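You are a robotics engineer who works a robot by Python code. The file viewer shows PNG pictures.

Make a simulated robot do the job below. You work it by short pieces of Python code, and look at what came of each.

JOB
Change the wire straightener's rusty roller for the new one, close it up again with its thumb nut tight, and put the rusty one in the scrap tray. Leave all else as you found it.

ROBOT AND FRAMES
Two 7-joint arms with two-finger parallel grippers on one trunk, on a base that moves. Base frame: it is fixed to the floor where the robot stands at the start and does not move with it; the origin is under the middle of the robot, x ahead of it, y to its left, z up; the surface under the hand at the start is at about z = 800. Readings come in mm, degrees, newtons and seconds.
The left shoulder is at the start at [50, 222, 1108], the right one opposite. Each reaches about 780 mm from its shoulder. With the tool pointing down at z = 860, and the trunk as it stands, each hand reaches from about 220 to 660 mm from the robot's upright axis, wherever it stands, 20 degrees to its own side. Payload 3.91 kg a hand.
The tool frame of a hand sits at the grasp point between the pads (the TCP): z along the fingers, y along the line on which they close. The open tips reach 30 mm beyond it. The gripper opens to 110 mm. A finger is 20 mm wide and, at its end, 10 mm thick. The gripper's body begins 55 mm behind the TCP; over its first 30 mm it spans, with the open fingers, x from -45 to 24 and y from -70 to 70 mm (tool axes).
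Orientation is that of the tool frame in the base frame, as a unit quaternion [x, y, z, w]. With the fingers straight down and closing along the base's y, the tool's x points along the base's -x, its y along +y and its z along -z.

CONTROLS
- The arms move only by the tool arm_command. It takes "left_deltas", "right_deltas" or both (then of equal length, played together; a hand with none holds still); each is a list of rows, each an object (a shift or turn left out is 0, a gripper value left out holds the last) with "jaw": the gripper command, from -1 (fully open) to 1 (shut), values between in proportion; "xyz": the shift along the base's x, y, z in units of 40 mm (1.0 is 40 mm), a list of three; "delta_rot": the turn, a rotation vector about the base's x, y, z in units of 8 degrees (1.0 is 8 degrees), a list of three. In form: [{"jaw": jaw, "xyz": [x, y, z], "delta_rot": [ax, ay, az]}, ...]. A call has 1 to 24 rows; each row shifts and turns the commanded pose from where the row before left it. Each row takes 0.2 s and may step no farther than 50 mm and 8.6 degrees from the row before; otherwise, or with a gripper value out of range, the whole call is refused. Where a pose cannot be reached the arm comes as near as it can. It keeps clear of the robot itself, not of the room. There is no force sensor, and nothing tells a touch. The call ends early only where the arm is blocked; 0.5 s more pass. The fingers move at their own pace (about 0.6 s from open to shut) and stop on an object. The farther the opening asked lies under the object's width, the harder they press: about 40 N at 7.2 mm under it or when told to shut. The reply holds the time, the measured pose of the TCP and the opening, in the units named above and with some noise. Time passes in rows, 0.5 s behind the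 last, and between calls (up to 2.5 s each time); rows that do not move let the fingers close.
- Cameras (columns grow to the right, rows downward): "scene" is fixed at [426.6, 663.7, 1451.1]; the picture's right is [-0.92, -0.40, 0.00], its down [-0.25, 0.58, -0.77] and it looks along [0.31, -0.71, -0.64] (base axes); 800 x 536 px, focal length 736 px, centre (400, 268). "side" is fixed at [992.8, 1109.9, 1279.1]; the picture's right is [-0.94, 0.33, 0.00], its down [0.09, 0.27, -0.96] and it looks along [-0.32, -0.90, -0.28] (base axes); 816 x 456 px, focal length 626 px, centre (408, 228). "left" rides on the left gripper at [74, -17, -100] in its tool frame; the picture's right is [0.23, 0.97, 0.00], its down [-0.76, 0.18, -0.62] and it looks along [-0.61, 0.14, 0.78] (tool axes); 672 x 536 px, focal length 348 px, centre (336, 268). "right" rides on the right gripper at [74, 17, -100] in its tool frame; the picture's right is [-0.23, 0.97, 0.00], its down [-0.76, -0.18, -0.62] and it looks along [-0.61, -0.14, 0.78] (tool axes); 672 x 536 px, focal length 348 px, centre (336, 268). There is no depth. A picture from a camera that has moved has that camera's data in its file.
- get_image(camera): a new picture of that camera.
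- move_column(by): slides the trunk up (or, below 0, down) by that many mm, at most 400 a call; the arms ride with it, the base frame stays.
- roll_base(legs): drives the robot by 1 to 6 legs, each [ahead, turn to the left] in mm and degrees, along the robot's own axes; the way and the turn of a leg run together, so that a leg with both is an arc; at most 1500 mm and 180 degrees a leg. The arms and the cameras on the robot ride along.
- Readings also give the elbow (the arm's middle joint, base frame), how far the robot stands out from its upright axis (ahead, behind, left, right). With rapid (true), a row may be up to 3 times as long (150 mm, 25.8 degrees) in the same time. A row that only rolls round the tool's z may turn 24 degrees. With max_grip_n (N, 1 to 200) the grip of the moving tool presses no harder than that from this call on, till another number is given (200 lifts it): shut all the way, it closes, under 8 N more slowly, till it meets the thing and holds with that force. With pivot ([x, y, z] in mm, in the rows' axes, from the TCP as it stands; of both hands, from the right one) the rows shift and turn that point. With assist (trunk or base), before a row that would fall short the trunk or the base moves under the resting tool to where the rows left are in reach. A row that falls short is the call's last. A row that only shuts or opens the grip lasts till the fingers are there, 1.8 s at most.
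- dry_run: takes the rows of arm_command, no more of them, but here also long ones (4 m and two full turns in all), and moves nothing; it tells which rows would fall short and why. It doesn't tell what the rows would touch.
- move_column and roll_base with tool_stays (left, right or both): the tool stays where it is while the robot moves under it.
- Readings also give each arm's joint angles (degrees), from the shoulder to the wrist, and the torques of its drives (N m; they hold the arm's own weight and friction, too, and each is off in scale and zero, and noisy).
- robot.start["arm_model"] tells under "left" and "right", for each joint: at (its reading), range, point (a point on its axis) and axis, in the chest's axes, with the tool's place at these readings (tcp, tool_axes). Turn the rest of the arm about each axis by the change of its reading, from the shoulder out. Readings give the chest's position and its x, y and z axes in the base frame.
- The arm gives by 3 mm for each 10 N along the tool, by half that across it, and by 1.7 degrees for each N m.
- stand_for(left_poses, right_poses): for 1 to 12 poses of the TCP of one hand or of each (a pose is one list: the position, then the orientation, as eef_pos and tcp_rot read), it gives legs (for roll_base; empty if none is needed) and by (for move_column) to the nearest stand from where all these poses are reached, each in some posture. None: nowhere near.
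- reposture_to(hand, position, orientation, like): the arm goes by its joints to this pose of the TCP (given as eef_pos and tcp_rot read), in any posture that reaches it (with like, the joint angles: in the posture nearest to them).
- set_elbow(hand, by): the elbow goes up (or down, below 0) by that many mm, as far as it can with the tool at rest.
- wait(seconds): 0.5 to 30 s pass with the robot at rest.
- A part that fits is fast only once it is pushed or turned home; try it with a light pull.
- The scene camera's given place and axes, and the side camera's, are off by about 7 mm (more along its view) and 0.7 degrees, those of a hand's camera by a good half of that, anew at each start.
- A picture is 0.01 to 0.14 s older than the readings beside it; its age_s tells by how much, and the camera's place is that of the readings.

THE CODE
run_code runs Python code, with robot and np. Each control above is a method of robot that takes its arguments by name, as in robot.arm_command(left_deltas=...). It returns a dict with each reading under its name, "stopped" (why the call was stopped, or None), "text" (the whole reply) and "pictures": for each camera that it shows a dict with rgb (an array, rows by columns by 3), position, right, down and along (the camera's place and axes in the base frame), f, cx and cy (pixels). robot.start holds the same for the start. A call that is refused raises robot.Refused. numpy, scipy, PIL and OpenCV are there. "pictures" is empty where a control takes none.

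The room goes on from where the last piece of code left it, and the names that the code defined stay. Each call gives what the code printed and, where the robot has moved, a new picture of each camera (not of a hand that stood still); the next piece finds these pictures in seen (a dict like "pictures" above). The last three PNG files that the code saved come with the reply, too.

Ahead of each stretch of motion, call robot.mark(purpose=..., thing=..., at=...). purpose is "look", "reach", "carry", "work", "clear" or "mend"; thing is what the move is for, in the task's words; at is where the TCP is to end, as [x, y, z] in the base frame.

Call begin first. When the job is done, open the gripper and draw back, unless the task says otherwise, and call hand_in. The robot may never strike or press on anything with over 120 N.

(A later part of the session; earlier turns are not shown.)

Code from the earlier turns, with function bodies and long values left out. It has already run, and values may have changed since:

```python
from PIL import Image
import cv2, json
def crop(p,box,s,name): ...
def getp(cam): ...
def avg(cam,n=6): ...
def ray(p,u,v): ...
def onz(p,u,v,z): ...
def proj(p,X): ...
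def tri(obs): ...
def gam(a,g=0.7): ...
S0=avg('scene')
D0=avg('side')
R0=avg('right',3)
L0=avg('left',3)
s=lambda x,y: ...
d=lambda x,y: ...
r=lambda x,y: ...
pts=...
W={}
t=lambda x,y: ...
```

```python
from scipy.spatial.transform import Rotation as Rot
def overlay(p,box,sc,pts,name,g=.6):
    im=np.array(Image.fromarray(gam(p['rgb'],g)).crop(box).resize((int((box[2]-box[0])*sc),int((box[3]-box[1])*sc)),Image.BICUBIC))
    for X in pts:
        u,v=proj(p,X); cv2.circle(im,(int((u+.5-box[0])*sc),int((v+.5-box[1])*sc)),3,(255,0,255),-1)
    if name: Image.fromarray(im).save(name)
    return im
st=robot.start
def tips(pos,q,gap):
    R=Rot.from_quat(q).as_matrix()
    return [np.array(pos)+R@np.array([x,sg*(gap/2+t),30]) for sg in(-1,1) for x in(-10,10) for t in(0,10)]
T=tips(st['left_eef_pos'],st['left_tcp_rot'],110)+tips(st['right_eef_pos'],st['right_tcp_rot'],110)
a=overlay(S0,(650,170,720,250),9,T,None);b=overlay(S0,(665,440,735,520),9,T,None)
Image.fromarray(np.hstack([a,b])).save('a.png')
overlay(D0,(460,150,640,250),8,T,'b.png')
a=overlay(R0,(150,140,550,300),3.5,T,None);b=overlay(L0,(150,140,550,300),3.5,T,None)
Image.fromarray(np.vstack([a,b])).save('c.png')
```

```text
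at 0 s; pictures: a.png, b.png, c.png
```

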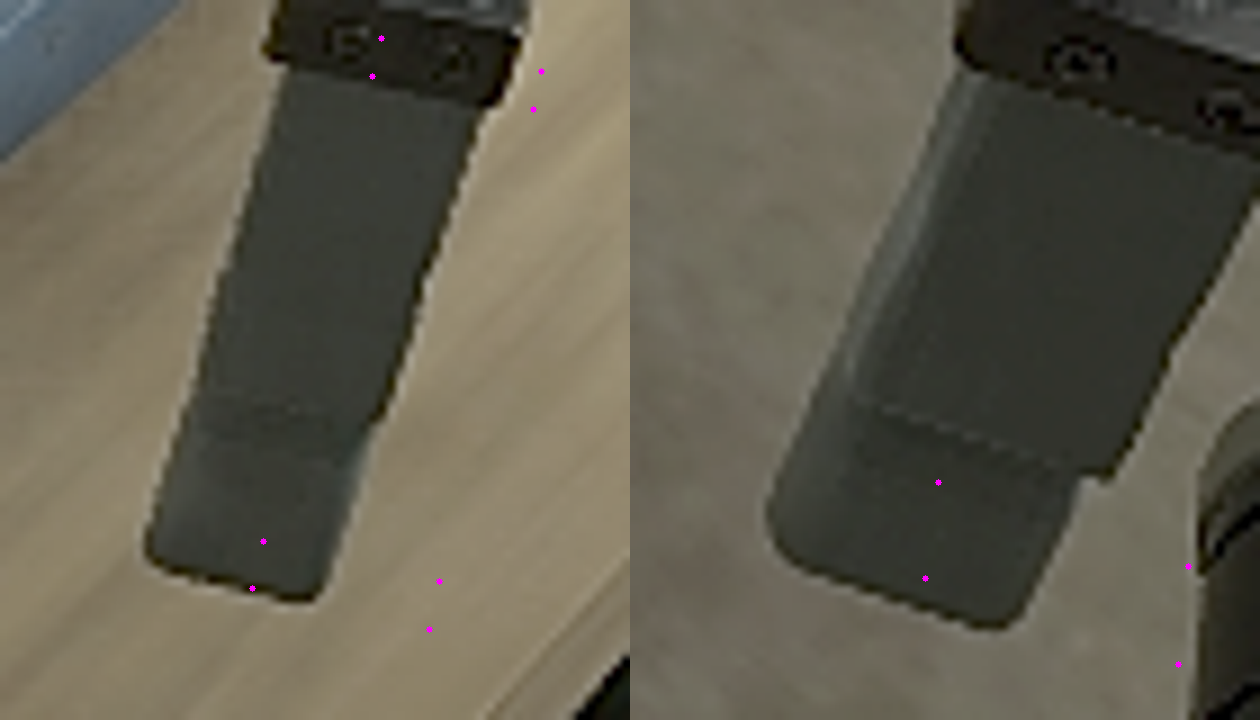

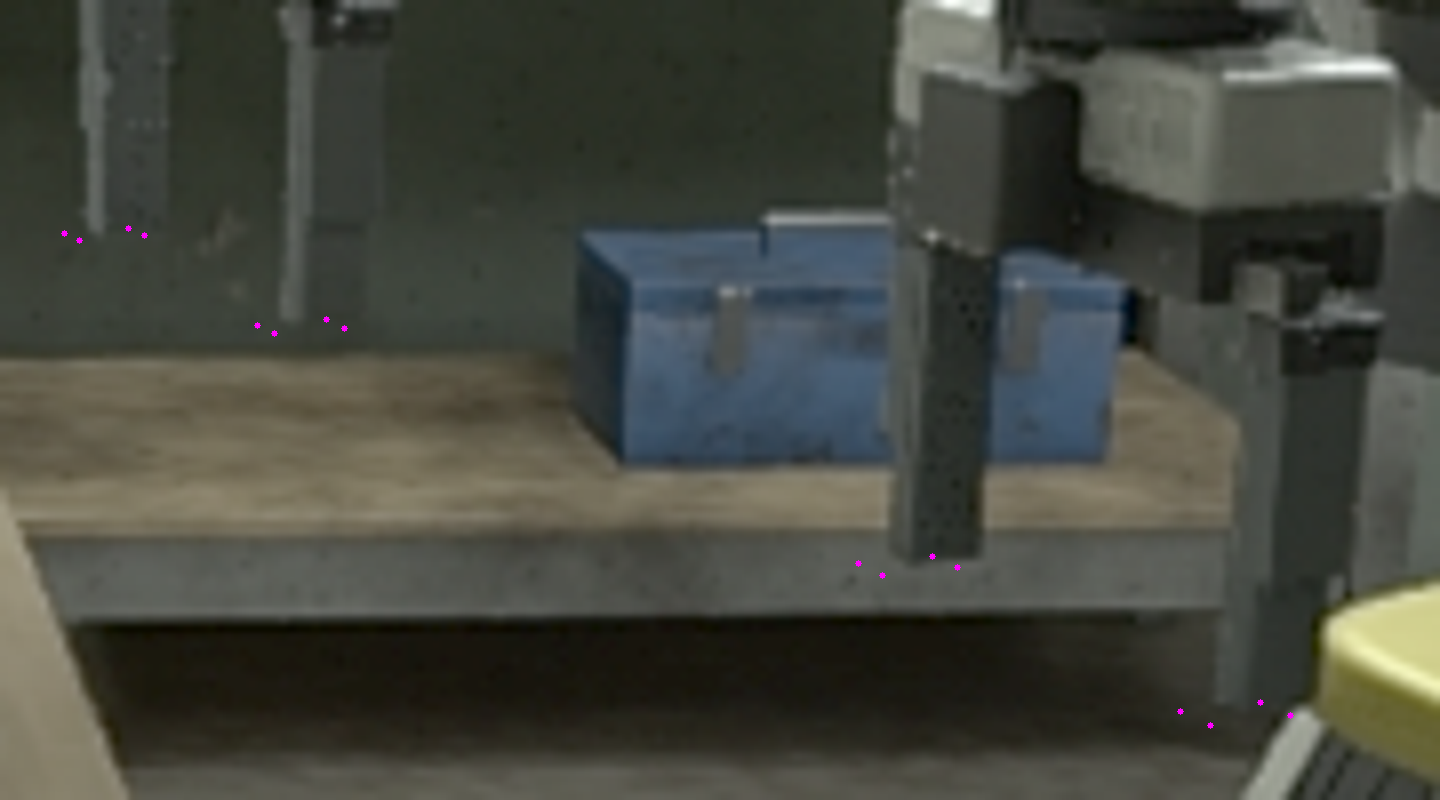

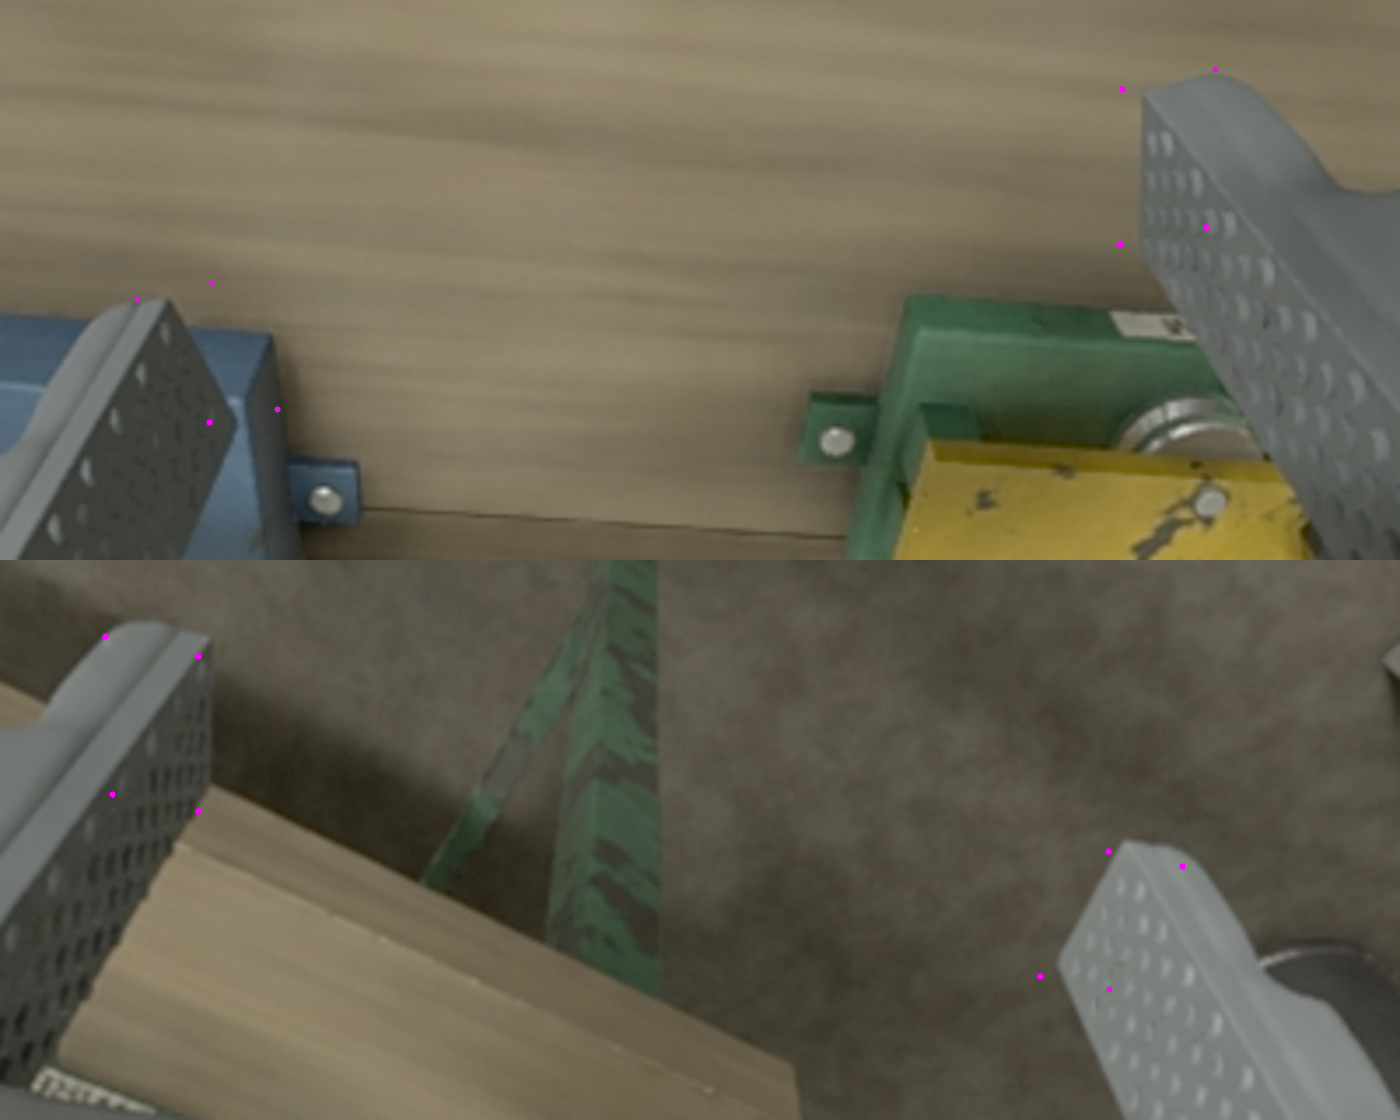

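```python
from scipy.optimize import least_squares
def camR(p): 
    M=np.array([p['right'],p['down'],p['along']]).T
    U,_,Vt=np.linalg.svd(M); return U@Vt
def corr(p,c):
    R=camR(p); q=dict(p); R2=R@Rot.from_rotvec(np.radians(c[3:6])).as_matrix()
    q['position']=np.array(p['position'])+R@c[:3]; q['right'],q['down'],q['along']=R2.T; return q
def mount(h):
    sg=1 if h=='right' else -1
    al=np.array([-0.6074,-0.1417*sg,0.7816]); rt=np.array([-0.2262*sg,0.9741,0]); dn=np.cross(al,rt)
    return dict(position=np.array([74,17.*sg,-100]),right=rt,down=dn,along=al,f=348.1,cx=336.,cy=268.)
for p,n in((S0,'scene'),(D0,'side'),(R0,'right'),(L0,'left')): p['cam']=n
MT={h:dict(mount(h),cam=h) for h in('left','right')}
# check mount
for h,p in(('left',L0),('right',R0)):
    R=Rot.from_quat(st[h+'_tcp_rot']).as_matrix(); print(h,R.T@(p['position']-st[h+'_eef_pos']),np.round(R.T@camR(p),4).T.tolist())
cc=lambda x,y:(150+x/3.5-.5,140+y/3.5-.5)
known=[] # (pic,u,v,X,sigma)
for h,L in(('right',[(168,299),(237,423),(1143,93),(1143,253)]),('left',[(212,77),(211,230),(1125,281),(1057,403)])):
    for (x,y),X in zip(L,[(10,-55,30),(-10,-55,30),(10,55,30),(-10,55,30)]): known.append((MT[h],*cc(x,y),np.array(X,float),0.8))
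def tw(h,X): return np.array(st[h+'_eef_pos'])+Rot.from_quat(st[h+'_tcp_rot']).apply(X)
known+=[(S0,650+230/9-.5,170+587/9-.5,tw('right',(0,61,29.5)),1.2),(S0,665+(890-630)/9-.5,440+598/9-.5,tw('left',(0,61,29.5)),1.5)]
known+=[(D0,460+105/8-.5,150+235/8-.5,tw('right',(-10,-55,30)),1),(D0,460+282/8-.5,150+320/8-.5,tw('right',(-10,55,30)),1),(D0,460+915/8-.5,150+564/8-.5,tw('left',(-10,-55,30)),1),(D0,460+982/8-.5,150+556/8-.5,tw('left',(10,-55,30)),1),(D0,460+1218/8-.5,150+702/8-.5,tw('left',(-10,55,30)),1)]
sc=lambda x,y:(S0,x/1.9-.5,y/1.9-.5)
db=lambda x,y:(D0,400+x/2.8-.5,y/2.8-.5)
la=lambda x,y:(L0,x/2.2-.5,y/2.2-.5)
rc=lambda x,y:(R0,*cc(x,y))
pts.update({'sTL':[sc(247,313),(D0,180+283/3.5-.5,80+402/3.5-.5)],'sTR':[sc(778,74),(D0,180+425/3.5-.5,80+243/3.5-.5)],'sBL':[sc(494,787),(D0,180+651/3.5-.5,80+964/3.5-.5)],'sBR':[sc(920,459),(D0,180+680/3.5-.5,80+645/3.5-.5),(R0,325,318.5)],
 'sfoot':[sc(302,634),(D0,180+229/3.5-.5,80+965/3.5-.5)],'tFL':[db(331,996),la(833,667)],'tBL':[sc(161,534),(D0,141,360.5)],
 'boltR':[r(117,264),la(40,590)],'boltB':[rc(325,500),sc(1050,427),d(226,97)],'baseFRtop':[s(880,300),r(208,140),la(62,546)],'baseFRbot':[s(877,338),r(198,100),la(92,521)],
 'leg2':[sc(1250,797),db(97,1186)]})
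CAM=['scene','side','left','right']
def BA(pts,known,cons,verbose=True):
    names=list(pts); X0=[]
    for k in names: X0.append(tri([o[:3] for o in pts[k]])[0])
    def un(x): return {c:x[6*i:6*i+6] for i,c in enumerate(CAM)},{k:x[24+3*i:27+3*i] for i,k in enumerate(names)}
    def f(x):
        C,X=un(x);res=[];cache={}
        def cp(p):
            if id(p) not in cache: cache[id(p)]=corr(p,C[p['cam']])
            return cache[id(p)]
        for k in names:
            for o in pts[k]: res+=list((proj(cp(o[0]),X[k])-o[1:3])/(o[3] if len(o)>3 else .6))
        for p,u,v,Xk,sg in known: res+=list((proj(cp(p),Xk)-[u,v])/sg)
        for c in CAM:
            k=1 if c in('scene','side') else .55
            res+=list(C[c]/(np.array([5,5,9,.5,.5,.5])*k))
        res+=cons(X,C)
        return np.array(res)
    o=least_squares(f,np.r_[np.zeros(24),np.ravel(X0)],loss='soft_l1',f_scale=2)
    C,X=un(o.x)
    if verbose:
        for c in CAM: print(c,np.round(C[c],2).tolist())
        for k in names: print(k,X[k],[ (proj(corr(o_[0],C[o_[0]['cam']]),X[k])-o_[1:3]).round(1).tolist() for o_ in pts[k]])
        print([(proj(corr(p,C[p['cam']]),Xk)-[u,v]).round(1).tolist() for p,u,v,Xk,sg in known])
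    return C,X
def cons(X,C):
    r_=[]
    for grp,sg in((['pinBL','pinBM','pinBR','pinFL','pinFR'],.3),(['cBL','cFL','cBR','cFR'],.3),(['sTL','sTR'],.5),(['tFL','tBL','baseFLbot','baseFRbot'],1),(['boltL','boltR'],.3),(['baseFLtop','baseFRtop','baseBLtop'],.5),(['sBL','sBR'],1)):
        z=np.array([X[k][2] for k in grp]); r_+=list((z-z.mean())/sg)
    r_.append(X['leg2'][2]/15)
    return r_
C,W=BA(pts,known,cons)
```

```text
left [  73.9  -18.2 -100.4] [[0.2284, 0.9736, -0.001], [-0.7612, 0.178, -0.6237], [-0.607, 0.1432, 0.7817]]
right [  73.8   15.9 -101.2] [[-0.226, 0.9741, -0.0013], [-0.7615, -0.1775, -0.6234], [-0.6075, -0.1399, 0.7819]]
scene [11.07, -2.34, 3.65, -0.39, 0.27, -0.37]
side [-0.65, 1.43, 4.98, 0.02, -0.26, 0.15]
left [-2.47, 1.62, 0.27, -0.14, -0.05, -0.3]
right [0.68, -1.89, 9.17, -0.05, 0.04, 0.03]
pinBL [647.6 130.2 851.4] [[0.1, 0.1], [-0.2, 0.1]]
pinBM [623.5  54.5 851.4] [[0.3, -0.0], [-0.1, 0.3], [0.1, 0.2]]
pinBR [598.7 -20.8 851.4] [[0.3, 0.1], [-0.4, -0.1], [0.1, 0.1]]
pinFL [600.2 103.8 851.4] [[0.1, 0.1], [-0.2, 0.1]]
pinFR [575.8  28.2 851.3] [[0.3, 0.3], [-0.0, 0.4]]
nut [588.3  66.8 870.4] [[-0.0, -0.0], [0.0, 0.0]]
cBL [667.1 164.9 850.3] [[0.0, -0.2], [0.1, 0.4]]
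cFL [616.8 181.2 850.3] [[0.0, -0.2], [0.1, 0.5]]
cBR [594.  -61.5 850.4] [[-0.1, 0.2], [0.2, 0.2], [-0.2, 0.1]]
cFR [544.4 -45.  850.2] [[0.2, -0.4], [0.2, 0.0], [0.2, 0.2]]
boltL [647.3 190.2 811.3] [[-0.0, 0.2], [-0.2, -0.6]]
baseFLtop [597.  191.3 820.7] [[0.1, -0.1], [-0.2, 0.0], [0.1, -0.0]]
baseFLbot [596.8 191.5 802. ] [[-0.2, 0.2], [0.0, -0.3], [-0.2, -0.1]]
baseBLtop [689.4 162.8 820.8] [[-0.1, -0.5], [0.6, 0.8]]
sTL [ 902.6  193.1 1063.8] [[0.1, 0.2], [-0.2, 0.2]]
sTR [ 773.2 -202.3 1063.4] [[-0.1, -0.1], [0.2, -0.5]]
sBL [762.4 237.8 803. ] [[-0.1, 0.4], [-0.2, -1.1]]
sBR [ 633.9 -157.8  804.5] [[-0.1, -0.1], [-0.5, 0.1], [0.0, -0.5]]
sfoot [942.6 180.3 803.6] [[-0.1, -0.2], [0.2, 0.2]]
tFL [534.1 317.7 800.4] [[0.1, -0.4], [0.0, 0.2]]
tBL [1097.1  137.7  801.3] [[-0.1, -0.1], [0.1, -0.0]]
boltR [562.9 -69.3 811.4] [[-0.3, -0.2], [0.2, 0.1]]
boltB [ 553.7 -234.5  806.4] [[0.0, -0.1], [0.1, 0.1], [-0.3, -0.3]]
baseFRtop [522.7 -42.4 820.7] [[0.1, -0.3], [0.0, 0.3], [0.2, -0.3]]
baseFRbot [522.1 -41.9 802.5] [[-0.6, 1.2], [-0.1, -0.2], [-0.5, 0.1]]
leg2 [ 282.2 -662.5    0.2] [[-0.0, -0.1], [0.1, 0.1]]
[[-0.3, -0.8], [1.2, 1.7], [0.2, -1.2], [-0.8, 0.5], [0.1, -0.1], [-0.1, 1.0], [0.2, -1.1], [-0.4, 0.2], [0.0, -1.1], [-0.4, -1.4], [-0.0, -0.1], [0.3, -0.2], [0.0, 0.4], [1.1, 0.3], [-0.3, 0.1]]
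at 0 s; pictures: none, as the robot has not moved
```

```python
TH=np.radians(-17.95)
U=np.array([np.cos(TH),np.sin(TH),0]);V=np.array([-np.sin(TH),np.cos(TH),0]);Z=np.array([0,0,1.])
M=np.array([U,V,Z])
uv=lambda X:M@np.array(X,float)
xy=lambda u,v,z:M.T@np.array([u,v,z],float)
Sc,Dc,Lc,Rc=[corr(p,C[p['cam']]) for p in(S0,D0,L0,R0)]
for k in W: print(k,uv(W[k]))
for n,(x,y),z in [('tray bot L',(160,648),801),('tray bot R',(665,640),801),('tt NL',(143,488),831),('tt NR',(668,482),831),('tt FL',(287,308),831),('tt FR',(748,302),831),('roller',(412,297),817),('rollerL',(328,297),817),('rollerR',(500,297),817),('foot2',(333,220),803)]:
    print(n,uv(onz(Dc,*t(x,y),z)))
print('sign2 TL',uv(onz(Dc,180+203/3.5-.5,80+222/3.5-.5,1063.6)),'TR',uv(onz(Dc,180+326/3.5-.5,80+146/3.5-.5,1063.6)))
for n,o,z in [('leg1',la(722,256),0),('shelf leg',la(1215,355),0),('wall corner',la(1045,755),0),('wall2',la(1362,522),0),('wall1',la(833,675),0),('label',la(356,630),815),('label',la(356,630),801)]:
    print(n,uv(onz(Lc,*o[1:],z)))
print('wall floor',uv(onz(Sc,*sc(566,899)[1:],0)),uv(onz(Sc,*sc(440,1010)[1:],0)))
def ony(p,u,v,y):
    o,d_=ray(p,u,v); return o+d_*(y-o[1])/d_[1]
for n,o,y in [('kneeL',db(655,1235),190),('kneeLfront',db(537,1200),110),('hipL',db(945,835),190),('kneeR',db(482,1087),-110),('kneeRfront',db(383,1050),-190),('pelvis FR',db(631,650),-170),('pelvis FL',db(825,750),170),('chest front',db(650,510),-30),('head',db(605,150),-50)]:
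    print(n,ony(Dc,*o[1:],y))
```

```text
pinBL [575.9 323.5 851.4]
pinBM [576.4 244.1 851.4]
pinBR [576.  164.7 851.4]
pinFL [539.  283.7 851.4]
pinFR [539.1 204.3 851.3]
nut [539.1 244.8 870.4]
cBL [583.8 362.5 850.3]
cFL [530.9 362.5 850.3]
cBR [584.  124.5 850.4]
cFR [531.8 125.  850.2]
boltL [557.2 380.4 811.3]
baseFLtop [509.  366.  820.7]
baseFLbot [508.7 366.1 802. ]
baseBLtop [605.6 367.3 820.8]
sTL [ 799.2  461.9 1063.8]
sTR [ 797.9   45.8 1063.4]
sBL [651.9 461.2 803. ]
sBR [651.7  45.2 804.5]
sfoot [841.2 462.  803.6]
tFL [410.2 466.9 800.4]
tBL [1001.3  469.1  801.3]
boltR [556.9 107.6 811.4]
boltB [599.  -52.4 806.4]
baseFRtop [510.4 120.7 820.7]
baseFRbot [509.6 121.  802.5]
leg2 [ 472.6 -543.3    0.2]
tray bot L [960.9 227.1 801. ]
tray bot R [863.8 226.2 801. ]
tt NL [963.6 219.  831. ]
tt NR [862.6 219.2 831. ]
tt FL [962.2 117.2 831. ]
tt FR [866.5 116.7 831. ]
roller [948.2  72.1 817. ]
rollerL [966.4  71.5 817. ]
rollerR [929.1  72.7 817. ]
foot2 [989.6 -20.5 803. ]
sign2 TL [ 949.7  -34.8 1063.6] TR [ 945.1 -432.2 1063.6]
leg1 [456.  404.5   0. ]
shelf leg [ 199.2 1092.6    0. ]
wall corner [ 988.2 1544.     0. ]
wall2 [ 260.6 1554.9    0. ]
wall1 [1029.6  999.4    0. ]
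label [500.1 243.  815. ]
label [515.7 241.4 801. ]
wall floor [1021.9  153.1    0. ] [1019.6  347.3    0. ]
kneeL [173.7 190.  472.2]
kneeLfront [220.8 110.  461.8]
hipL [-51.2 190.  763.7]
kneeR [ 122.7 -110.   418.5]
kneeRfront [ 180.1 -190.   424.9]
pelvis FR [ -44.3 -170.   805.5]
pelvis FL [ 53.2 170.  837. ]
chest front [ 64.4 -30.  974. ]
head [ 122.4  -50.  1252.3]
at 0 s; pictures: none, as the robot has not moved
```

```python
def onplane(p,u,v,n,c):
    o,d_=ray(p,u,v); return o+d_*(c-n@o)/(n@d_)
crop(gam(S0['rgb'],.6),(340,0,480,130),7,'a.png')
crop(gam(D0['rgb'],.6),(215,95,395,365),4.5,'b.png')
crop(gam(D0['rgb'],.6),(440,50,600,200),7,'c.png')
print('sign2 BR',uv(onz(Sc,*sc(1086,180)[1:],803.5)))
nn=M.T@np.array([1,0,-.562]);
print('sign2 left edge',uv(onplane(Sc,364,0,nn,801-.562*803)),uv(onplane(Sc,382,47,nn,801-.562*803)))
dd=lambda x,y:(180+x/3.5-.5,80+y/3.5-.5)
a=uv(onz(Dc,*dd(288,882),804));print('support bottom',a,uv(onz(Dc,*dd(590,882),804)))
print('support top',uv(onplane(Dc,*dd(372,550),V,a[1])))
print('support2 bottom',uv(onz(Dc,*dd(214,580),804)))
```

```text
sign2 BR [ 799.9 -437.3  803.5]
sign2 left edge [ 944.7  -23.9 1058.7] [910.  -24.2 996.9]
support bottom [831.8 377.8 804. ] [684.6 382.4 804. ]
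support top [781.  377.8 972.9]
support2 bottom [ 978.7 -101.   804. ]
at 0 s; pictures: a.png, b.png, c.png
```

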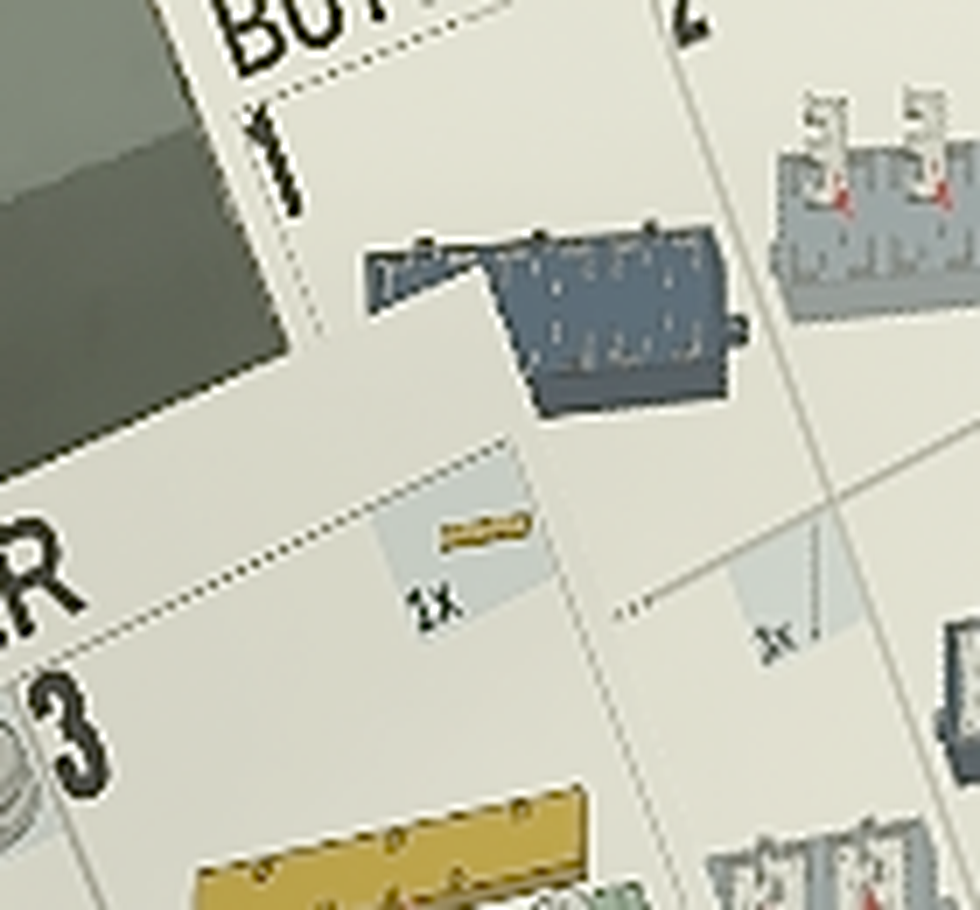

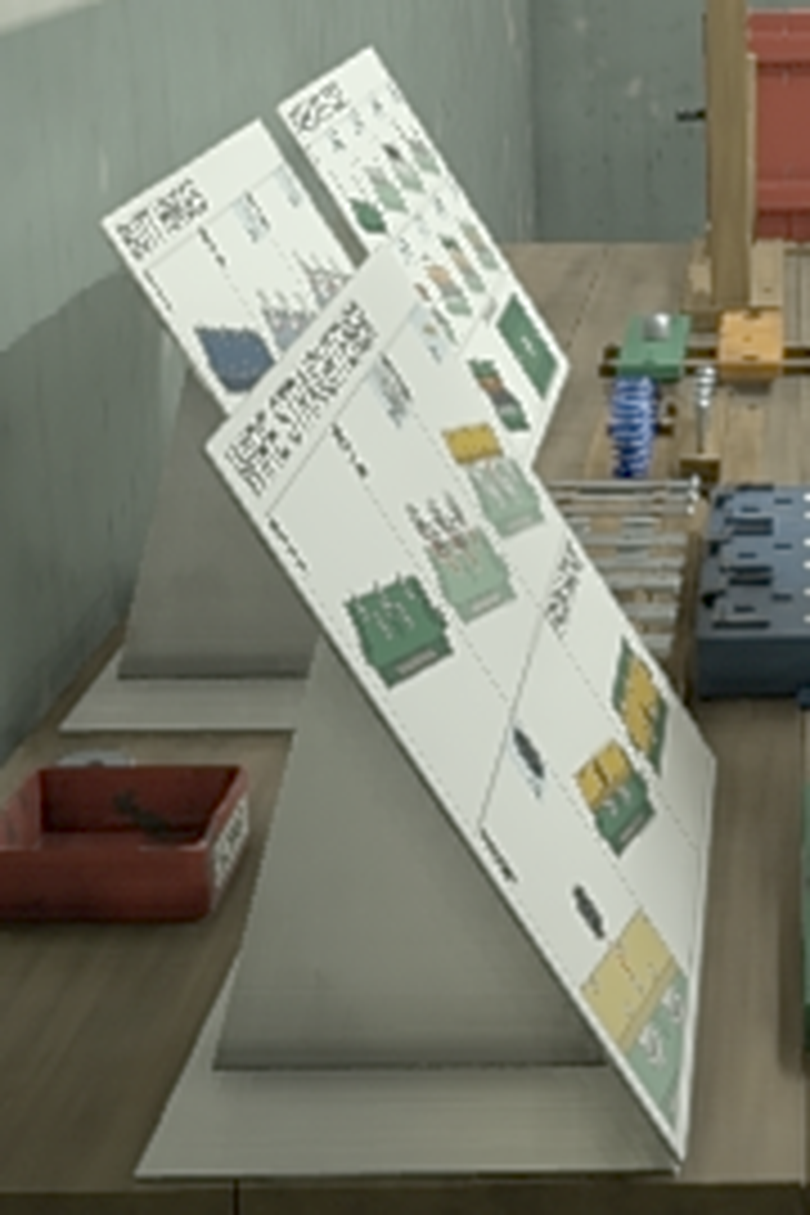

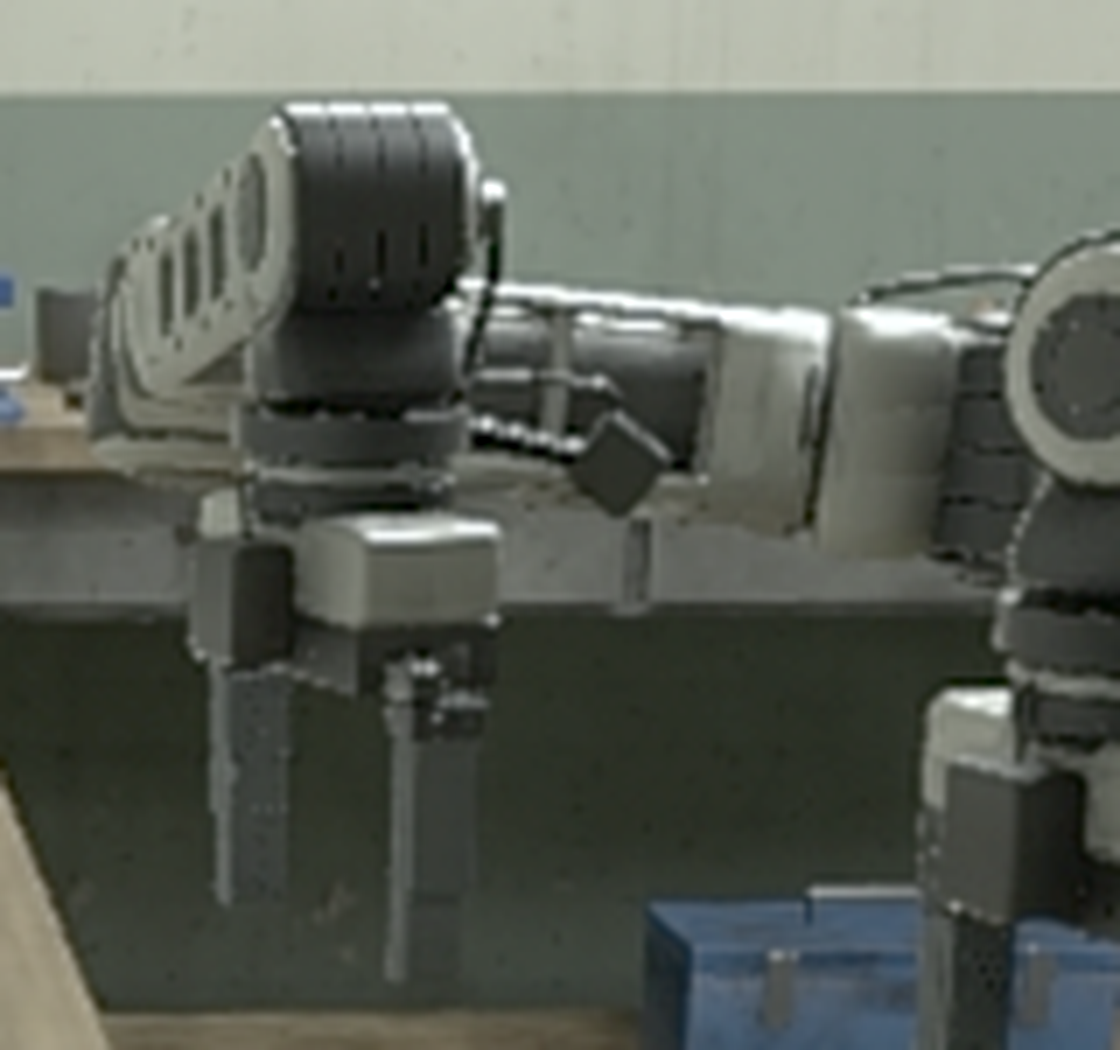

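```python
from scipy.optimize import minimize
AM=st['arm_model']
def rv(a,th):
    K=np.array([[0,-a[2],a[1]],[a[2],0,-a[0]],[-a[1],a[0],0]]);return np.eye(3)+np.sin(th)*K+(1-np.cos(th))*K@K
AX={h:[np.array(a)/np.linalg.norm(a) for a in AM[h]['axis']] for h in AM};PT={h:np.array(AM[h]['point']) for h in AM}
LIM={h:np.array(AM[h]['range']) for h in AM}
def fk(h,q,stand):
    # stand: u,v,heading(rel. to u, deg),chest z ; all in table frame
    R=rv([0,0,1],np.radians(stand[2]));T=np.array([stand[0],stand[1],stand[3]],float);J=[];A=[]
    for i in range(7):
        J.append(R@PT[h][i]+T);A.append(R@AX[h][i])
        Ri=rv(AX[h][i],np.radians(q[i]-AM[h]['at'][i]));T=T+R@(PT[h][i]-Ri@PT[h][i]);R=R@Ri
    return R@np.array(AM[h]['tcp'])+T,R@np.array(AM[h]['tool_axes']).T,np.array(J),np.array(A)
def toolsph(h,gap):
    sg=1 if h=='right' else -1
    L=[(0,0,-190,38),(0,0,-165,38),(0,0,-135,39),(0,0,-118,36),(84,19*sg,-112,22),(55,12*sg,-122,12)]
    L+=[(x,y,z,12) for x in(-13,13) for y in(-59,-30,0,30,59) for z in(-66,-98)]
    L+=[(-35,y,z,12) for y in(-15,15) for z in(-66,-98)]
    L+=[(x,s_*(gap/2+7),z,9) for x in(-3,3) for s_ in(-1,1) for z in(-40,-20,0)]
    return np.array(L,float)
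def spheres(h,q,stand,gap=60):
    p,R,J,A=fk(h,q,stand);ts=toolsph(h,gap)
    c=[ts[:,:3]@R.T+p];r_=[ts[:,3]]
    w=J[5];e=J[3];sh=J[1]
    c.append(np.array([w+A[5]*15,w-A[5]*15]));r_.append([36,36])
    f0=w+ (J[4]-w)/np.linalg.norm(J[4]-w)*288
    k=np.linspace(0,1,14)[:,None];c.append(w+(f0-w)*k);r_.append(np.linspace(42,50,14))
    c.append(np.array([e]));r_.append([66])
    k=np.linspace(0,1,8)[:,None];c.append(e+(sh-e)*k);r_.append([55]*8)
    return np.vstack(c),np.concatenate(r_),p,R,J
def dbox(c,ctr,half,R=np.eye(3)):
    q=np.abs((c-ctr)@R)-half; return np.linalg.norm(np.maximum(q,0),axis=1)+np.minimum(q.max(1),0)
sl=np.array([146.5,0,260.6]);sl/=np.linalg.norm(sl);RS=np.array([[sl[2],0,-sl[0]],[0,1,0],sl]).T
s2=np.array([-60,0,205.]);s2/=np.linalg.norm(s2);RS2=np.array([[s2[2],0,-s2[0]],[0,1,0],s2]).T
ENV={'sign1':(np.array([726.5,253.5,932.5]),np.array([2,208.5,150]),RS),'sign2':(np.array([875.5,-230,932.5]),np.array([2,208.5,150]),RS),
 'sup1':(np.array([802,253.5,906.5])-RS2[:,0]*10,np.array([10,127,107]),RS2),'sup2':(np.array([951,-230,906.5])-RS2[:,0]*10,np.array([10,127,107]),RS2),
 'wall':(np.array([1115,0,1000]),np.array([100,2000,1000]),np.eye(3)),'hinges':(np.array([665,-250,825]),np.array([135,260,25]),np.eye(3)),
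 'table':(np.array([705,-500,780]),np.array([296,968,21]),np.eye(3))}
def clear(h,q,stand,gap=60,env=None):
    c,r_,p,R,J=spheres(h,q,stand,gap)
    return {k:dbox(c,*b)-r_ for k,b in (env or ENV).items()},p,R,J
def Rtool(az,tilt,camtop=True):
    # fingers lean toward azimuth az (table frame) by tilt; camera on far/top side if camtop
    a=np.radians(az);t_=np.radians(tilt);hd=np.array([np.cos(a),np.sin(a),0])
    z=hd*np.sin(t_)-Z*np.cos(t_);x=(hd*np.cos(t_)+Z*np.sin(t_))*(1 if camtop else -1)
    return np.array([x,np.cross(z,x),z]).T
def ik(h,p,R,stand,q0,w=0.01):
    def f(q):
        pp,RR,_,_=fk(h,q,stand);return np.r_[pp-p,200*Rot.from_matrix(RR@R.T).as_rotvec(),w*(q-q0)]
    o=least_squares(f,np.clip(q0,LIM[h][:,0]+2.1,LIM[h][:,1]-2.1),bounds=(LIM[h][:,0]+2,LIM[h][:,1]-2));return o.x,np.linalg.norm(o.fun[:6])
def best(h,G,stand,camtop,tilt=None,az0=40,q0=None):
    # G: point gripped, 22 mm beyond the TCP along the fingers
    t0=tilt or 30
    if q0 is None: q0=np.array([95,10,-40,40,-40,50,60 if camtop else -100.])
    R=Rtool(az0,t0,camtop);q0,e=ik(h,G-R[:,2]*22,R,stand,q0)
    def eq(x):
        p,R,_,_=fk(h,x[:7],stand);Rt=Rtool(x[7],x[8],camtop)
        return np.r_[(p+R[:,2]*22-G)/10,20*Rot.from_matrix(R@Rt.T).as_rotvec()]
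    def ine(x):
        dct,_,_,_=clear(h,x[:7],stand);return np.concatenate([v-x[9] for k,v in dct.items() if k!='table'])/10
    b=[(a+4,c-4) for a,c in LIM[h]]+[(-30,120),(tilt,tilt+.01) if tilt else(0,50),(-100,100)];b[3]=(22,140)
    o=minimize(lambda x:-x[9],np.r_[q0,az0,t0,0],constraints=[{'type':'eq','fun':eq},{'type':'ineq','fun':ine}],bounds=b,method='SLSQP',options={'maxiter':150})
    dct,p,R,J=clear(h,o.x[:7],stand)
    return o.x,np.abs(eq(o.x)).max(),{k:round(float(v.min())) for k,v in dct.items()},J
import time;t0=time.time()
for stand in([290,94,18,1150],[290,0,18,1150],[290,0,18,1235],[270,-80,35,1150],[270,0,35,1235]):
    for G in(np.array([948,72,811.]),np.array([900,155,815.])):
        x,e,dct,J=best('right',G,stand,True);print(stand,G,x,round(e,2),dct)
print(time.time()-t0)
```

```text
[290, 94, 18, 1150] [948.  72. 811.] [  65.8   36.6  -79.4   73.4 -124.8   57.6   39.    21.9   28.1   26.5] 0.0 {'sign1': 26, 'sign2': 26, 'sup1': 53, 'sup2': 74, 'wall': 28, 'hinges': 78, 'table': 19}
[290, 94, 18, 1150] [900. 155. 815.] [ 69.9  24.6 -78.8  52.1 -85.7  64.7 -53.5  92.3  25.1  24.7] 0.0 {'sign1': 25, 'sign2': 25, 'sup1': 25, 'sup2': 75, 'wall': 42, 'hinges': 98, 'table': 24}
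[290, 0, 18, 1150] [948.  72. 811.] [  78.4   20.1 -100.7   59.7 -113.4   51.    47.2   22.1   27.8   27. ] 0.0 {'sign1': 27, 'sign2': 27, 'sup1': 53, 'sup2': 68, 'wall': 27, 'hinges': 78, 'table': 19}
[290, 0, 18, 1150] [900. 155. 815.] [ 70.6   5.5 -72.7  30.9 -91.   64.2 -54.9  90.4  26.8  23.6] 0.0 {'sign1': 24, 'sign2': 24, 'sup1': 24, 'sup2': 77, 'wall': 44, 'hinges': 97, 'table': 23}
[290, 0, 18, 1235] [948.  72. 811.] [  62.4   14.5  -85.3   45.8 -126.8   45.1   38.    23.8   29.2   23.7] 0.0 {'sign1': 24, 'sign2': 24, 'sup1': 52, 'sup2': 79, 'wall': 30, 'hinges': 75, 'table': 19}
[290, 0, 18, 1235] [900. 155. 815.] [ 65.3   3.  -90.8  22.  -67.   44.7 -59.2  80.   33.   16.9] 0.0 {'sign1': 18, 'sign2': 17, 'sup1': 17, 'sup2': 84, 'wall': 51, 'hinges': 87, 'table': 22}
[270, -80, 35, 1150] [948.  72. 811.] [  83.4   31.8 -110.4   63.5 -110.    48.5   58.6   22.1   27.8   27. ] 0.0 {'sign1': 30, 'sign2': 27, 'sup1': 53, 'sup2': 60, 'wall': 27, 'hinges': 78, 'table': 19}
[270, -80, 35, 1150] [900. 155. 815.] [ 72.5  16.7 -77.   31.1 -87.4  63.9 -50.4  93.6  23.1  25.4] 0.0 {'sign1': 25, 'sign2': 25, 'sup1': 25, 'sup2': 71, 'wall': 40, 'hinges': 100, 'table': 24}
[270, 0, 35, 1235] [948.  72. 811.] [  56.4   41.   -78.9   64.9 -130.7   48.8   49.5   22.1   27.8   27. ] 0.0 {'sign1': 27, 'sign2': 27, 'sup1': 53, 'sup2': 68, 'wall': 27, 'hinges': 78, 'table': 19}
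[270, 0, 35, 1235] [900. 155. 815.] [ 58.3  28.9 -69.6  42.4 -89.8  55.3 -54.3  91.3  26.   24.2] 0.0 {'sign1': 24, 'sign2': 24, 'sup1': 24, 'sup2': 74, 'wall': 43, 'hinges': 97, 'table': 23}
5.402565956115723
at 0 s; pictures: none, as the robot has not moved
```

```python
def sym(oR,oL):
    f=lambda x:np.r_[proj(Dc,[x[0],-x[2],x[1]])-oR[1:],proj(Dc,[x[0],x[2],x[1]])-oL[1:]]
    o=least_squares(f,[0,800,100]);return o.x,o.fun
print('pelvis front',sym(db(631,668),db(822,752)))
print('knee front',sym(db(383,1050),db(607,1235)))
print('knee centre',sym(db(482,1087),db(585,1185)))
print('waist',ony(Dc,*db(790,655)[1:],0),'chest',ony(Dc,*db(650,520)[1:],0),ony(Dc,*db(650,520)[1:],-60))
def swivel_scan(h,p,R,stand,q0,rng=range(-140,-19,15)):
    out=[]
    for q3 in rng:
        def f(q):
            pp,RR,_,_=fk(h,q,stand);return np.r_[pp-p,200*Rot.from_matrix(RR@R.T).as_rotvec(),(q[2]-q3),0.001*(q-q0)]
        o=least_squares(f,np.clip(q0,LIM[h][:,0]+1,LIM[h][:,1]-1),bounds=(LIM[h][:,0],LIM[h][:,1]))
        if np.linalg.norm(o.fun[:7])>1: continue
        dct,_,_,J=clear(h,o.x,stand);out.append((q3,round(J[3][2]),round(min(v.min() for k,v in dct.items() if k!='table'))))
    return out
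for dist in(270,300):
  for cz in(1108,1160):
    stand=[dist*np.cos(TH),-dist*np.sin(TH),17.95,cz]
    for G,az in((np.array([948,72,811.]),25),(np.array([900,155,815.]),85)):
        x,e,dct,J=best('right',G,stand,True,tilt=27,az0=az);R=Rtool(x[7],27)
        print(dist,cz,G,x,swivel_scan('right',G-22*R[:,2],R,stand,x[:7]))
r_=robot.dry_run(right_deltas=[{'xyz':[1,0,0]},{'xyz':[4,0,-2]}]);print(r_)
```

```text
pelvis front (array([ -0.5, 809.4, 113.8]), array([-0.,  0.,  0., -0.]))
knee front (array([194.5, 451.2, 158. ]), array([ 2. , -2.2, -1.7,  1.8]))
knee centre (array([148. , 440. ,  77.1]), array([-0.7,  0.7,  0.6, -0.7]))
waist [-66.8   0.  847.3] chest [ 88.    0.  973.9] [ 38.9 -60.  957.5]
270 1108 [948.  72. 811.] [  68.8   30.8  -72.1   63.4 -122.    63.7   29.3   22.    27.    24.8] [(-140, 1148, 11), (-125, 1121, 18), (-110, 1093, 21), (-95, 1063, 23), (-80, 1033, 25), (-65, 1004, 25), (-50, 976, 24), (-35, 950, 21), (-20, 930, 13)]
270 1108 [900. 155. 815.] [ 73.6  19.8 -73.6  42.2 -86.5  68.6 -54.1  88.   27.   19.1] [(-140, 1118, -1), (-125, 1102, 8), (-110, 1082, 13), (-95, 1062, 17), (-80, 1041, 19), (-65, 1021, 18), (-50, 1002, 15), (-35, 987, 10), (-20, 976, 2)]
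270 1160 [948.  72. 811.] [  66.4   28.7  -77.    57.4 -120.4   55.5   27.4   23.2   27.    22.8] [(-140, 1163, 10), (-125, 1140, 16), (-110, 1115, 20), (-95, 1088, 22), (-80, 1061, 23), (-65, 1035, 22), (-50, 1010, 21), (-35, 987, 17), (-20, 971, 11)]
270 1160 [900. 155. 815.] [ 69.7  16.6 -75.1  35.6 -85.5  63.1 -57.6  86.1  27.    9.6] [(-140, 1131, -6), (-125, 1118, 0), (-110, 1103, 5), (-95, 1086, 8), (-80, 1069, 9), (-65, 1053, 9), (-50, 1038, 6), (-35, 1026, 1), (-20, 1017, -6)]
300 1108 [948.  72. 811.] [  69.8   36.5  -77.5   74.7 -122.7   64.5   40.    19.4   27.    25.5] [(-140, 1161, 12), (-125, 1130, 18), (-110, 1097, 22), (-95, 1064, 24), (-80, 1031, 25), (-65, 998, 25), (-50, 965, 25), (-35, 934, 18), (-20, 910, -7)]
300 1108 [900. 155. 815.] [  89.9   25.6 -114.4   56.6  -52.6   51.9  -55.3   90.    27.    23.4] [(-140, 1141, 10), (-125, 1118, 19), (-110, 1091, 23), (-95, 1064, 21), (-80, 1037, 19), (-65, 1010, 19), (-50, 984, 19), (-35, 962, 22), (-20, 945, 13)]
300 1160 [948.  72. 811.] [  61.2   33.6  -71.5   69.5 -127.9   60.4   34.7   21.4   27.    25. ] [(-140, 1178, 12), (-125, 1150, 19), (-110, 1120, 22), (-95, 1089, 24), (-80, 1058, 25), (-65, 1028, 25), (-50, 998, 24), (-35, 970, 21), (-20, 948, 14)]
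300 1160 [900. 155. 815.] [ 74.3  24.6 -92.1  50.3 -72.9  56.8 -55.   90.1  27.   23.4] [(-140, 1155, 6), (-125, 1135, 14), (-110, 1112, 19), (-95, 1088, 23), (-80, 1064, 23), (-65, 1041, 23), (-50, 1019, 22), (-35, 1000, 15), (-20, 986, 5)]
{'stopped': None, 'text': 'every row is in reach', 'every row is in reach': '', 'pictures': {}}
at 0 s; pictures: scene, side
```

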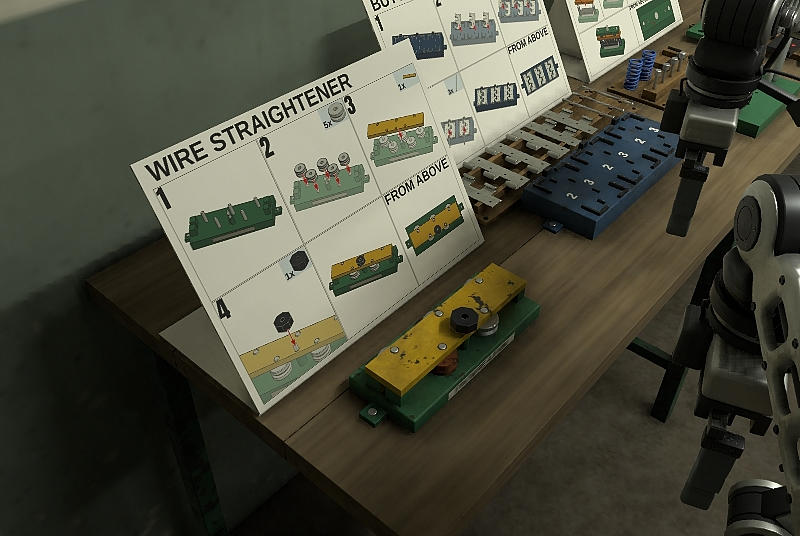

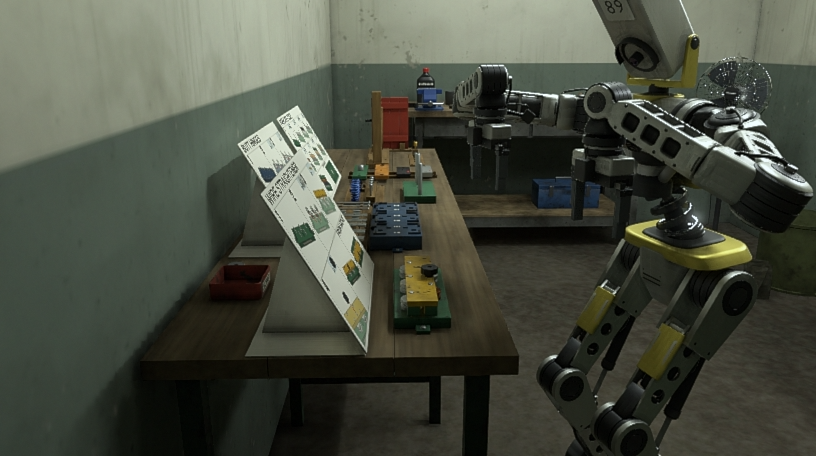

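```python
from scipy.spatial.transform import Slerp
cmd={h:[uv(st[h+'_eef_pos']),M@Rot.from_quat([0,1,0,0]).as_matrix()] for h in('left','right')}
cmd['left'][0]=uv([335.8,223.9,994.4]);cmd['right'][0]=uv([393.8,-88.4,1013.5])
last=dict(st);LOG=[]
jaw=lambda g:float(np.clip(1-2*g/110,-1,1))
def meas(h,r=None):
    r=r or last;return uv(r[h+'_eef_pos']),M@Rot.from_quat(r[h+'_tcp_rot']).as_matrix()
def rdiff(A,B): return np.degrees(Rot.from_matrix(A@B.T).as_rotvec())
def torows(h,poses,gaps=None):
    p0,R0_=cmd[h];rows=[]
    for i,(p,R) in enumerate(poses):
        row={'xyz':(M.T@(p-p0)/40).tolist(),'delta_rot':(M.T@rdiff(R,R0_)/8).tolist()}
        if gaps is not None and gaps[i] is not None: row['jaw']=jaw(gaps[i])
        rows.append(row);p0,R0_=p,R
    return rows
def path(h,wps,step=38,rstep=8,n=None,start=None,ease=True):
    # smooth path through waypoints (table frame), eased at both ends
    from scipy.interpolate import PchipInterpolator
    w=[start or cmd[h]]+list(wps);Pp=np.array([a[0] for a in w],float);Rr=Rot.from_matrix([a[1] for a in w])
    ds=[max(np.linalg.norm(Pp[i+1]-Pp[i])/step,np.degrees((Rr[i+1]*Rr[i].inv()).magnitude())/rstep,1e-3) for i in range(len(w)-1)]
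    s_=np.r_[0,np.cumsum(ds)];f=PchipInterpolator(s_,Pp);g=Slerp(s_,Rr)
    N=n or int(np.ceil(s_[-1]+(1 if ease and s_[-1]>1 else 0)))
    while True:
        wt=np.ones(N)
        if ease and N>2: wt[0]=wt[-1]=.5
        ss=np.clip(np.cumsum(wt)/wt.sum()*s_[-1],0,s_[-1]);out=[(f(a),g(a).as_matrix()) for a in ss]
        al=[w[0]]+out
        if all(np.linalg.norm(b[0]-a[0])<49 and np.linalg.norm(rdiff(b[1],a[1]))<8.5 for a,b in zip(al,al[1:])): return out
        N+=1
def show(r,hs=('left','right')):
    print('t',r['time'],'stopped',r['stopped'],'chest',r['chest position'])
    for h in hs:
        p,R=meas(h,r);print(h,'pos',p,'err',p-cmd[h][0],'roterr',np.round(rdiff(R,cmd[h][1]),2).tolist(),'gap',r[h+'_finger_gap'],'q',r[h+'_joint angles'],'tq',r[h+'_joint torques'],'elbow',uv(r[h+'_elbow']))
def go(left=None,right=None,lg=None,rg=None,quiet=False,**kw):
    global last
    a={}
    for h,ps,g in(('left',left,lg),('right',right,rg)):
        if ps is None: continue
        if g is not None and not isinstance(g,list): g=[g]*len(ps)
        a[h+'_deltas']=torows(h,ps,g)
    r=robot.arm_command(**a,**kw);last=r;LOG.append(r)
    for h,ps in(('left',left),('right',right)):
        if ps is not None: cmd[h]=[np.array(ps[-1][0]),ps[-1][1]]
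    if not quiet or r['stopped']: show(r,[h for h in('left','right') if h+'_deltas' in a])
    return r
def dry(h,ps): return robot.dry_run(**{h+'_deltas':torows(h,ps)})['text']
def mark(purpose,thing,p): robot.mark(purpose=purpose,thing=thing,at=[float(a) for a in M.T@np.array(p,float)])
def curstand(r=None):
    r=r or last;c=uv(r['chest position']);ax=M@np.array(r['chest axes'][0]);return [c[0],c[1],np.degrees(np.arctan2(ax[1],ax[0])),c[2]]
def sim(h,ps,stand=None,q=None,gap=60,env=None,pr=True):
    q=np.array(last[h+'_joint angles'] if q is None else q,float);stand=stand or curstand();out=[]
    for p,R in ps:
        q,e=ik(h,p,R,stand,q);dct,_,_,J=clear(h,q,stand,gap,env);k=min(dct,key=lambda k:dct[k].min());out.append(q)
        if pr: print(p,q.round(),'e',round(e,1),k,round(dct[k].min()),'elbow',J[3].round())
    return out
DR=uv([310,0,0])
pw=np.array([580,10,965.])-DR
ps=path('right',[(pw,Rtool(90,27))])
print(len(ps),dry('right',ps));_=sim('right',ps)
```

```text
15 right hand would fall short: row 12, 13, 14, 15 (row 12: joint 4 at its end (1 is at the shoulder); short by 4.0 mm and 2.0 degrees; the last pose is in reach with the trunk moved by -150.0 mm; with assist the robot looks for a place from which the rows are in reach)
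[ 397.7   32.9 1011.8] [ 94.  32. -77. 109. -81. 102. -98.] e 0.0 hinges 192 elbow [ 410. -250. 1133.]
[ 389.4   24.1 1008.3] [ 94.  35. -77. 112. -79. 101. -90.] e 0.0 hinges 197 elbow [ 407. -264. 1129.]
[ 381.    15.3 1004.8] [ 93.  38. -76. 115. -78.  99. -82.] e 0.0 table 194 elbow [ 404. -278. 1125.]
[ 372.7    6.6 1001.4] [ 92.  41. -76. 118. -77.  97. -75.] e 0.0 table 192 elbow [ 399. -293. 1121.]
[364.3  -2.2 997.9] [ 91.  44. -75. 121. -76.  94. -67.] e 0.0 table 191 elbow [ 393. -309. 1118.]
[356.  -11.  994.4] [ 90.  47. -75. 124. -76.  92. -60.] e 0.0 table 191 elbow [ 386. -325. 1115.]
[347.7 -19.7 991. ] [ 89.  51. -75. 128. -75.  89. -53.] e 0.0 table 189 elbow [ 378. -342. 1112.]
[339.3 -28.5 987.5] [ 89.  55. -74. 131. -75.  86. -45.] e 0.0 table 186 elbow [ 367. -358. 1110.]
[331.  -37.3 984.1] [ 88.  59. -74. 135. -76.  84. -38.] e 0.0 table 184 elbow [ 356. -375. 1108.]
[322.6 -46.1 980.6] [ 87.  63. -74. 138. -76.  81. -31.] e 0.0 table 181 elbow [ 342. -392. 1106.]
[314.3 -54.8 977.1] [ 86.  67. -74. 142. -77.  78. -25.] e 0.0 table 179 elbow [ 327. -408. 1105.]
[305.9 -63.6 973.7] [ 79.  69. -67. 142. -77.  79. -19.] e 11.3 table 175 elbow [ 318. -416. 1092.]
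[297.6 -72.4 970.2] [ 73.  71. -62. 142. -76.  79. -15.] e 23.6 table 170 elbow [ 307. -424. 1085.]
[289.3 -81.2 966.7] [ 70.  74. -60. 142. -74.  77. -11.] e 35.8 table 165 elbow [ 294. -435. 1086.]
[285.1 -85.5 965. ] [ 69.  76. -60. 142. -74.  76. -10.] e 41.9 table 163 elbow [ 286. -441. 1087.]
at 0 s; pictures: scene, side
```

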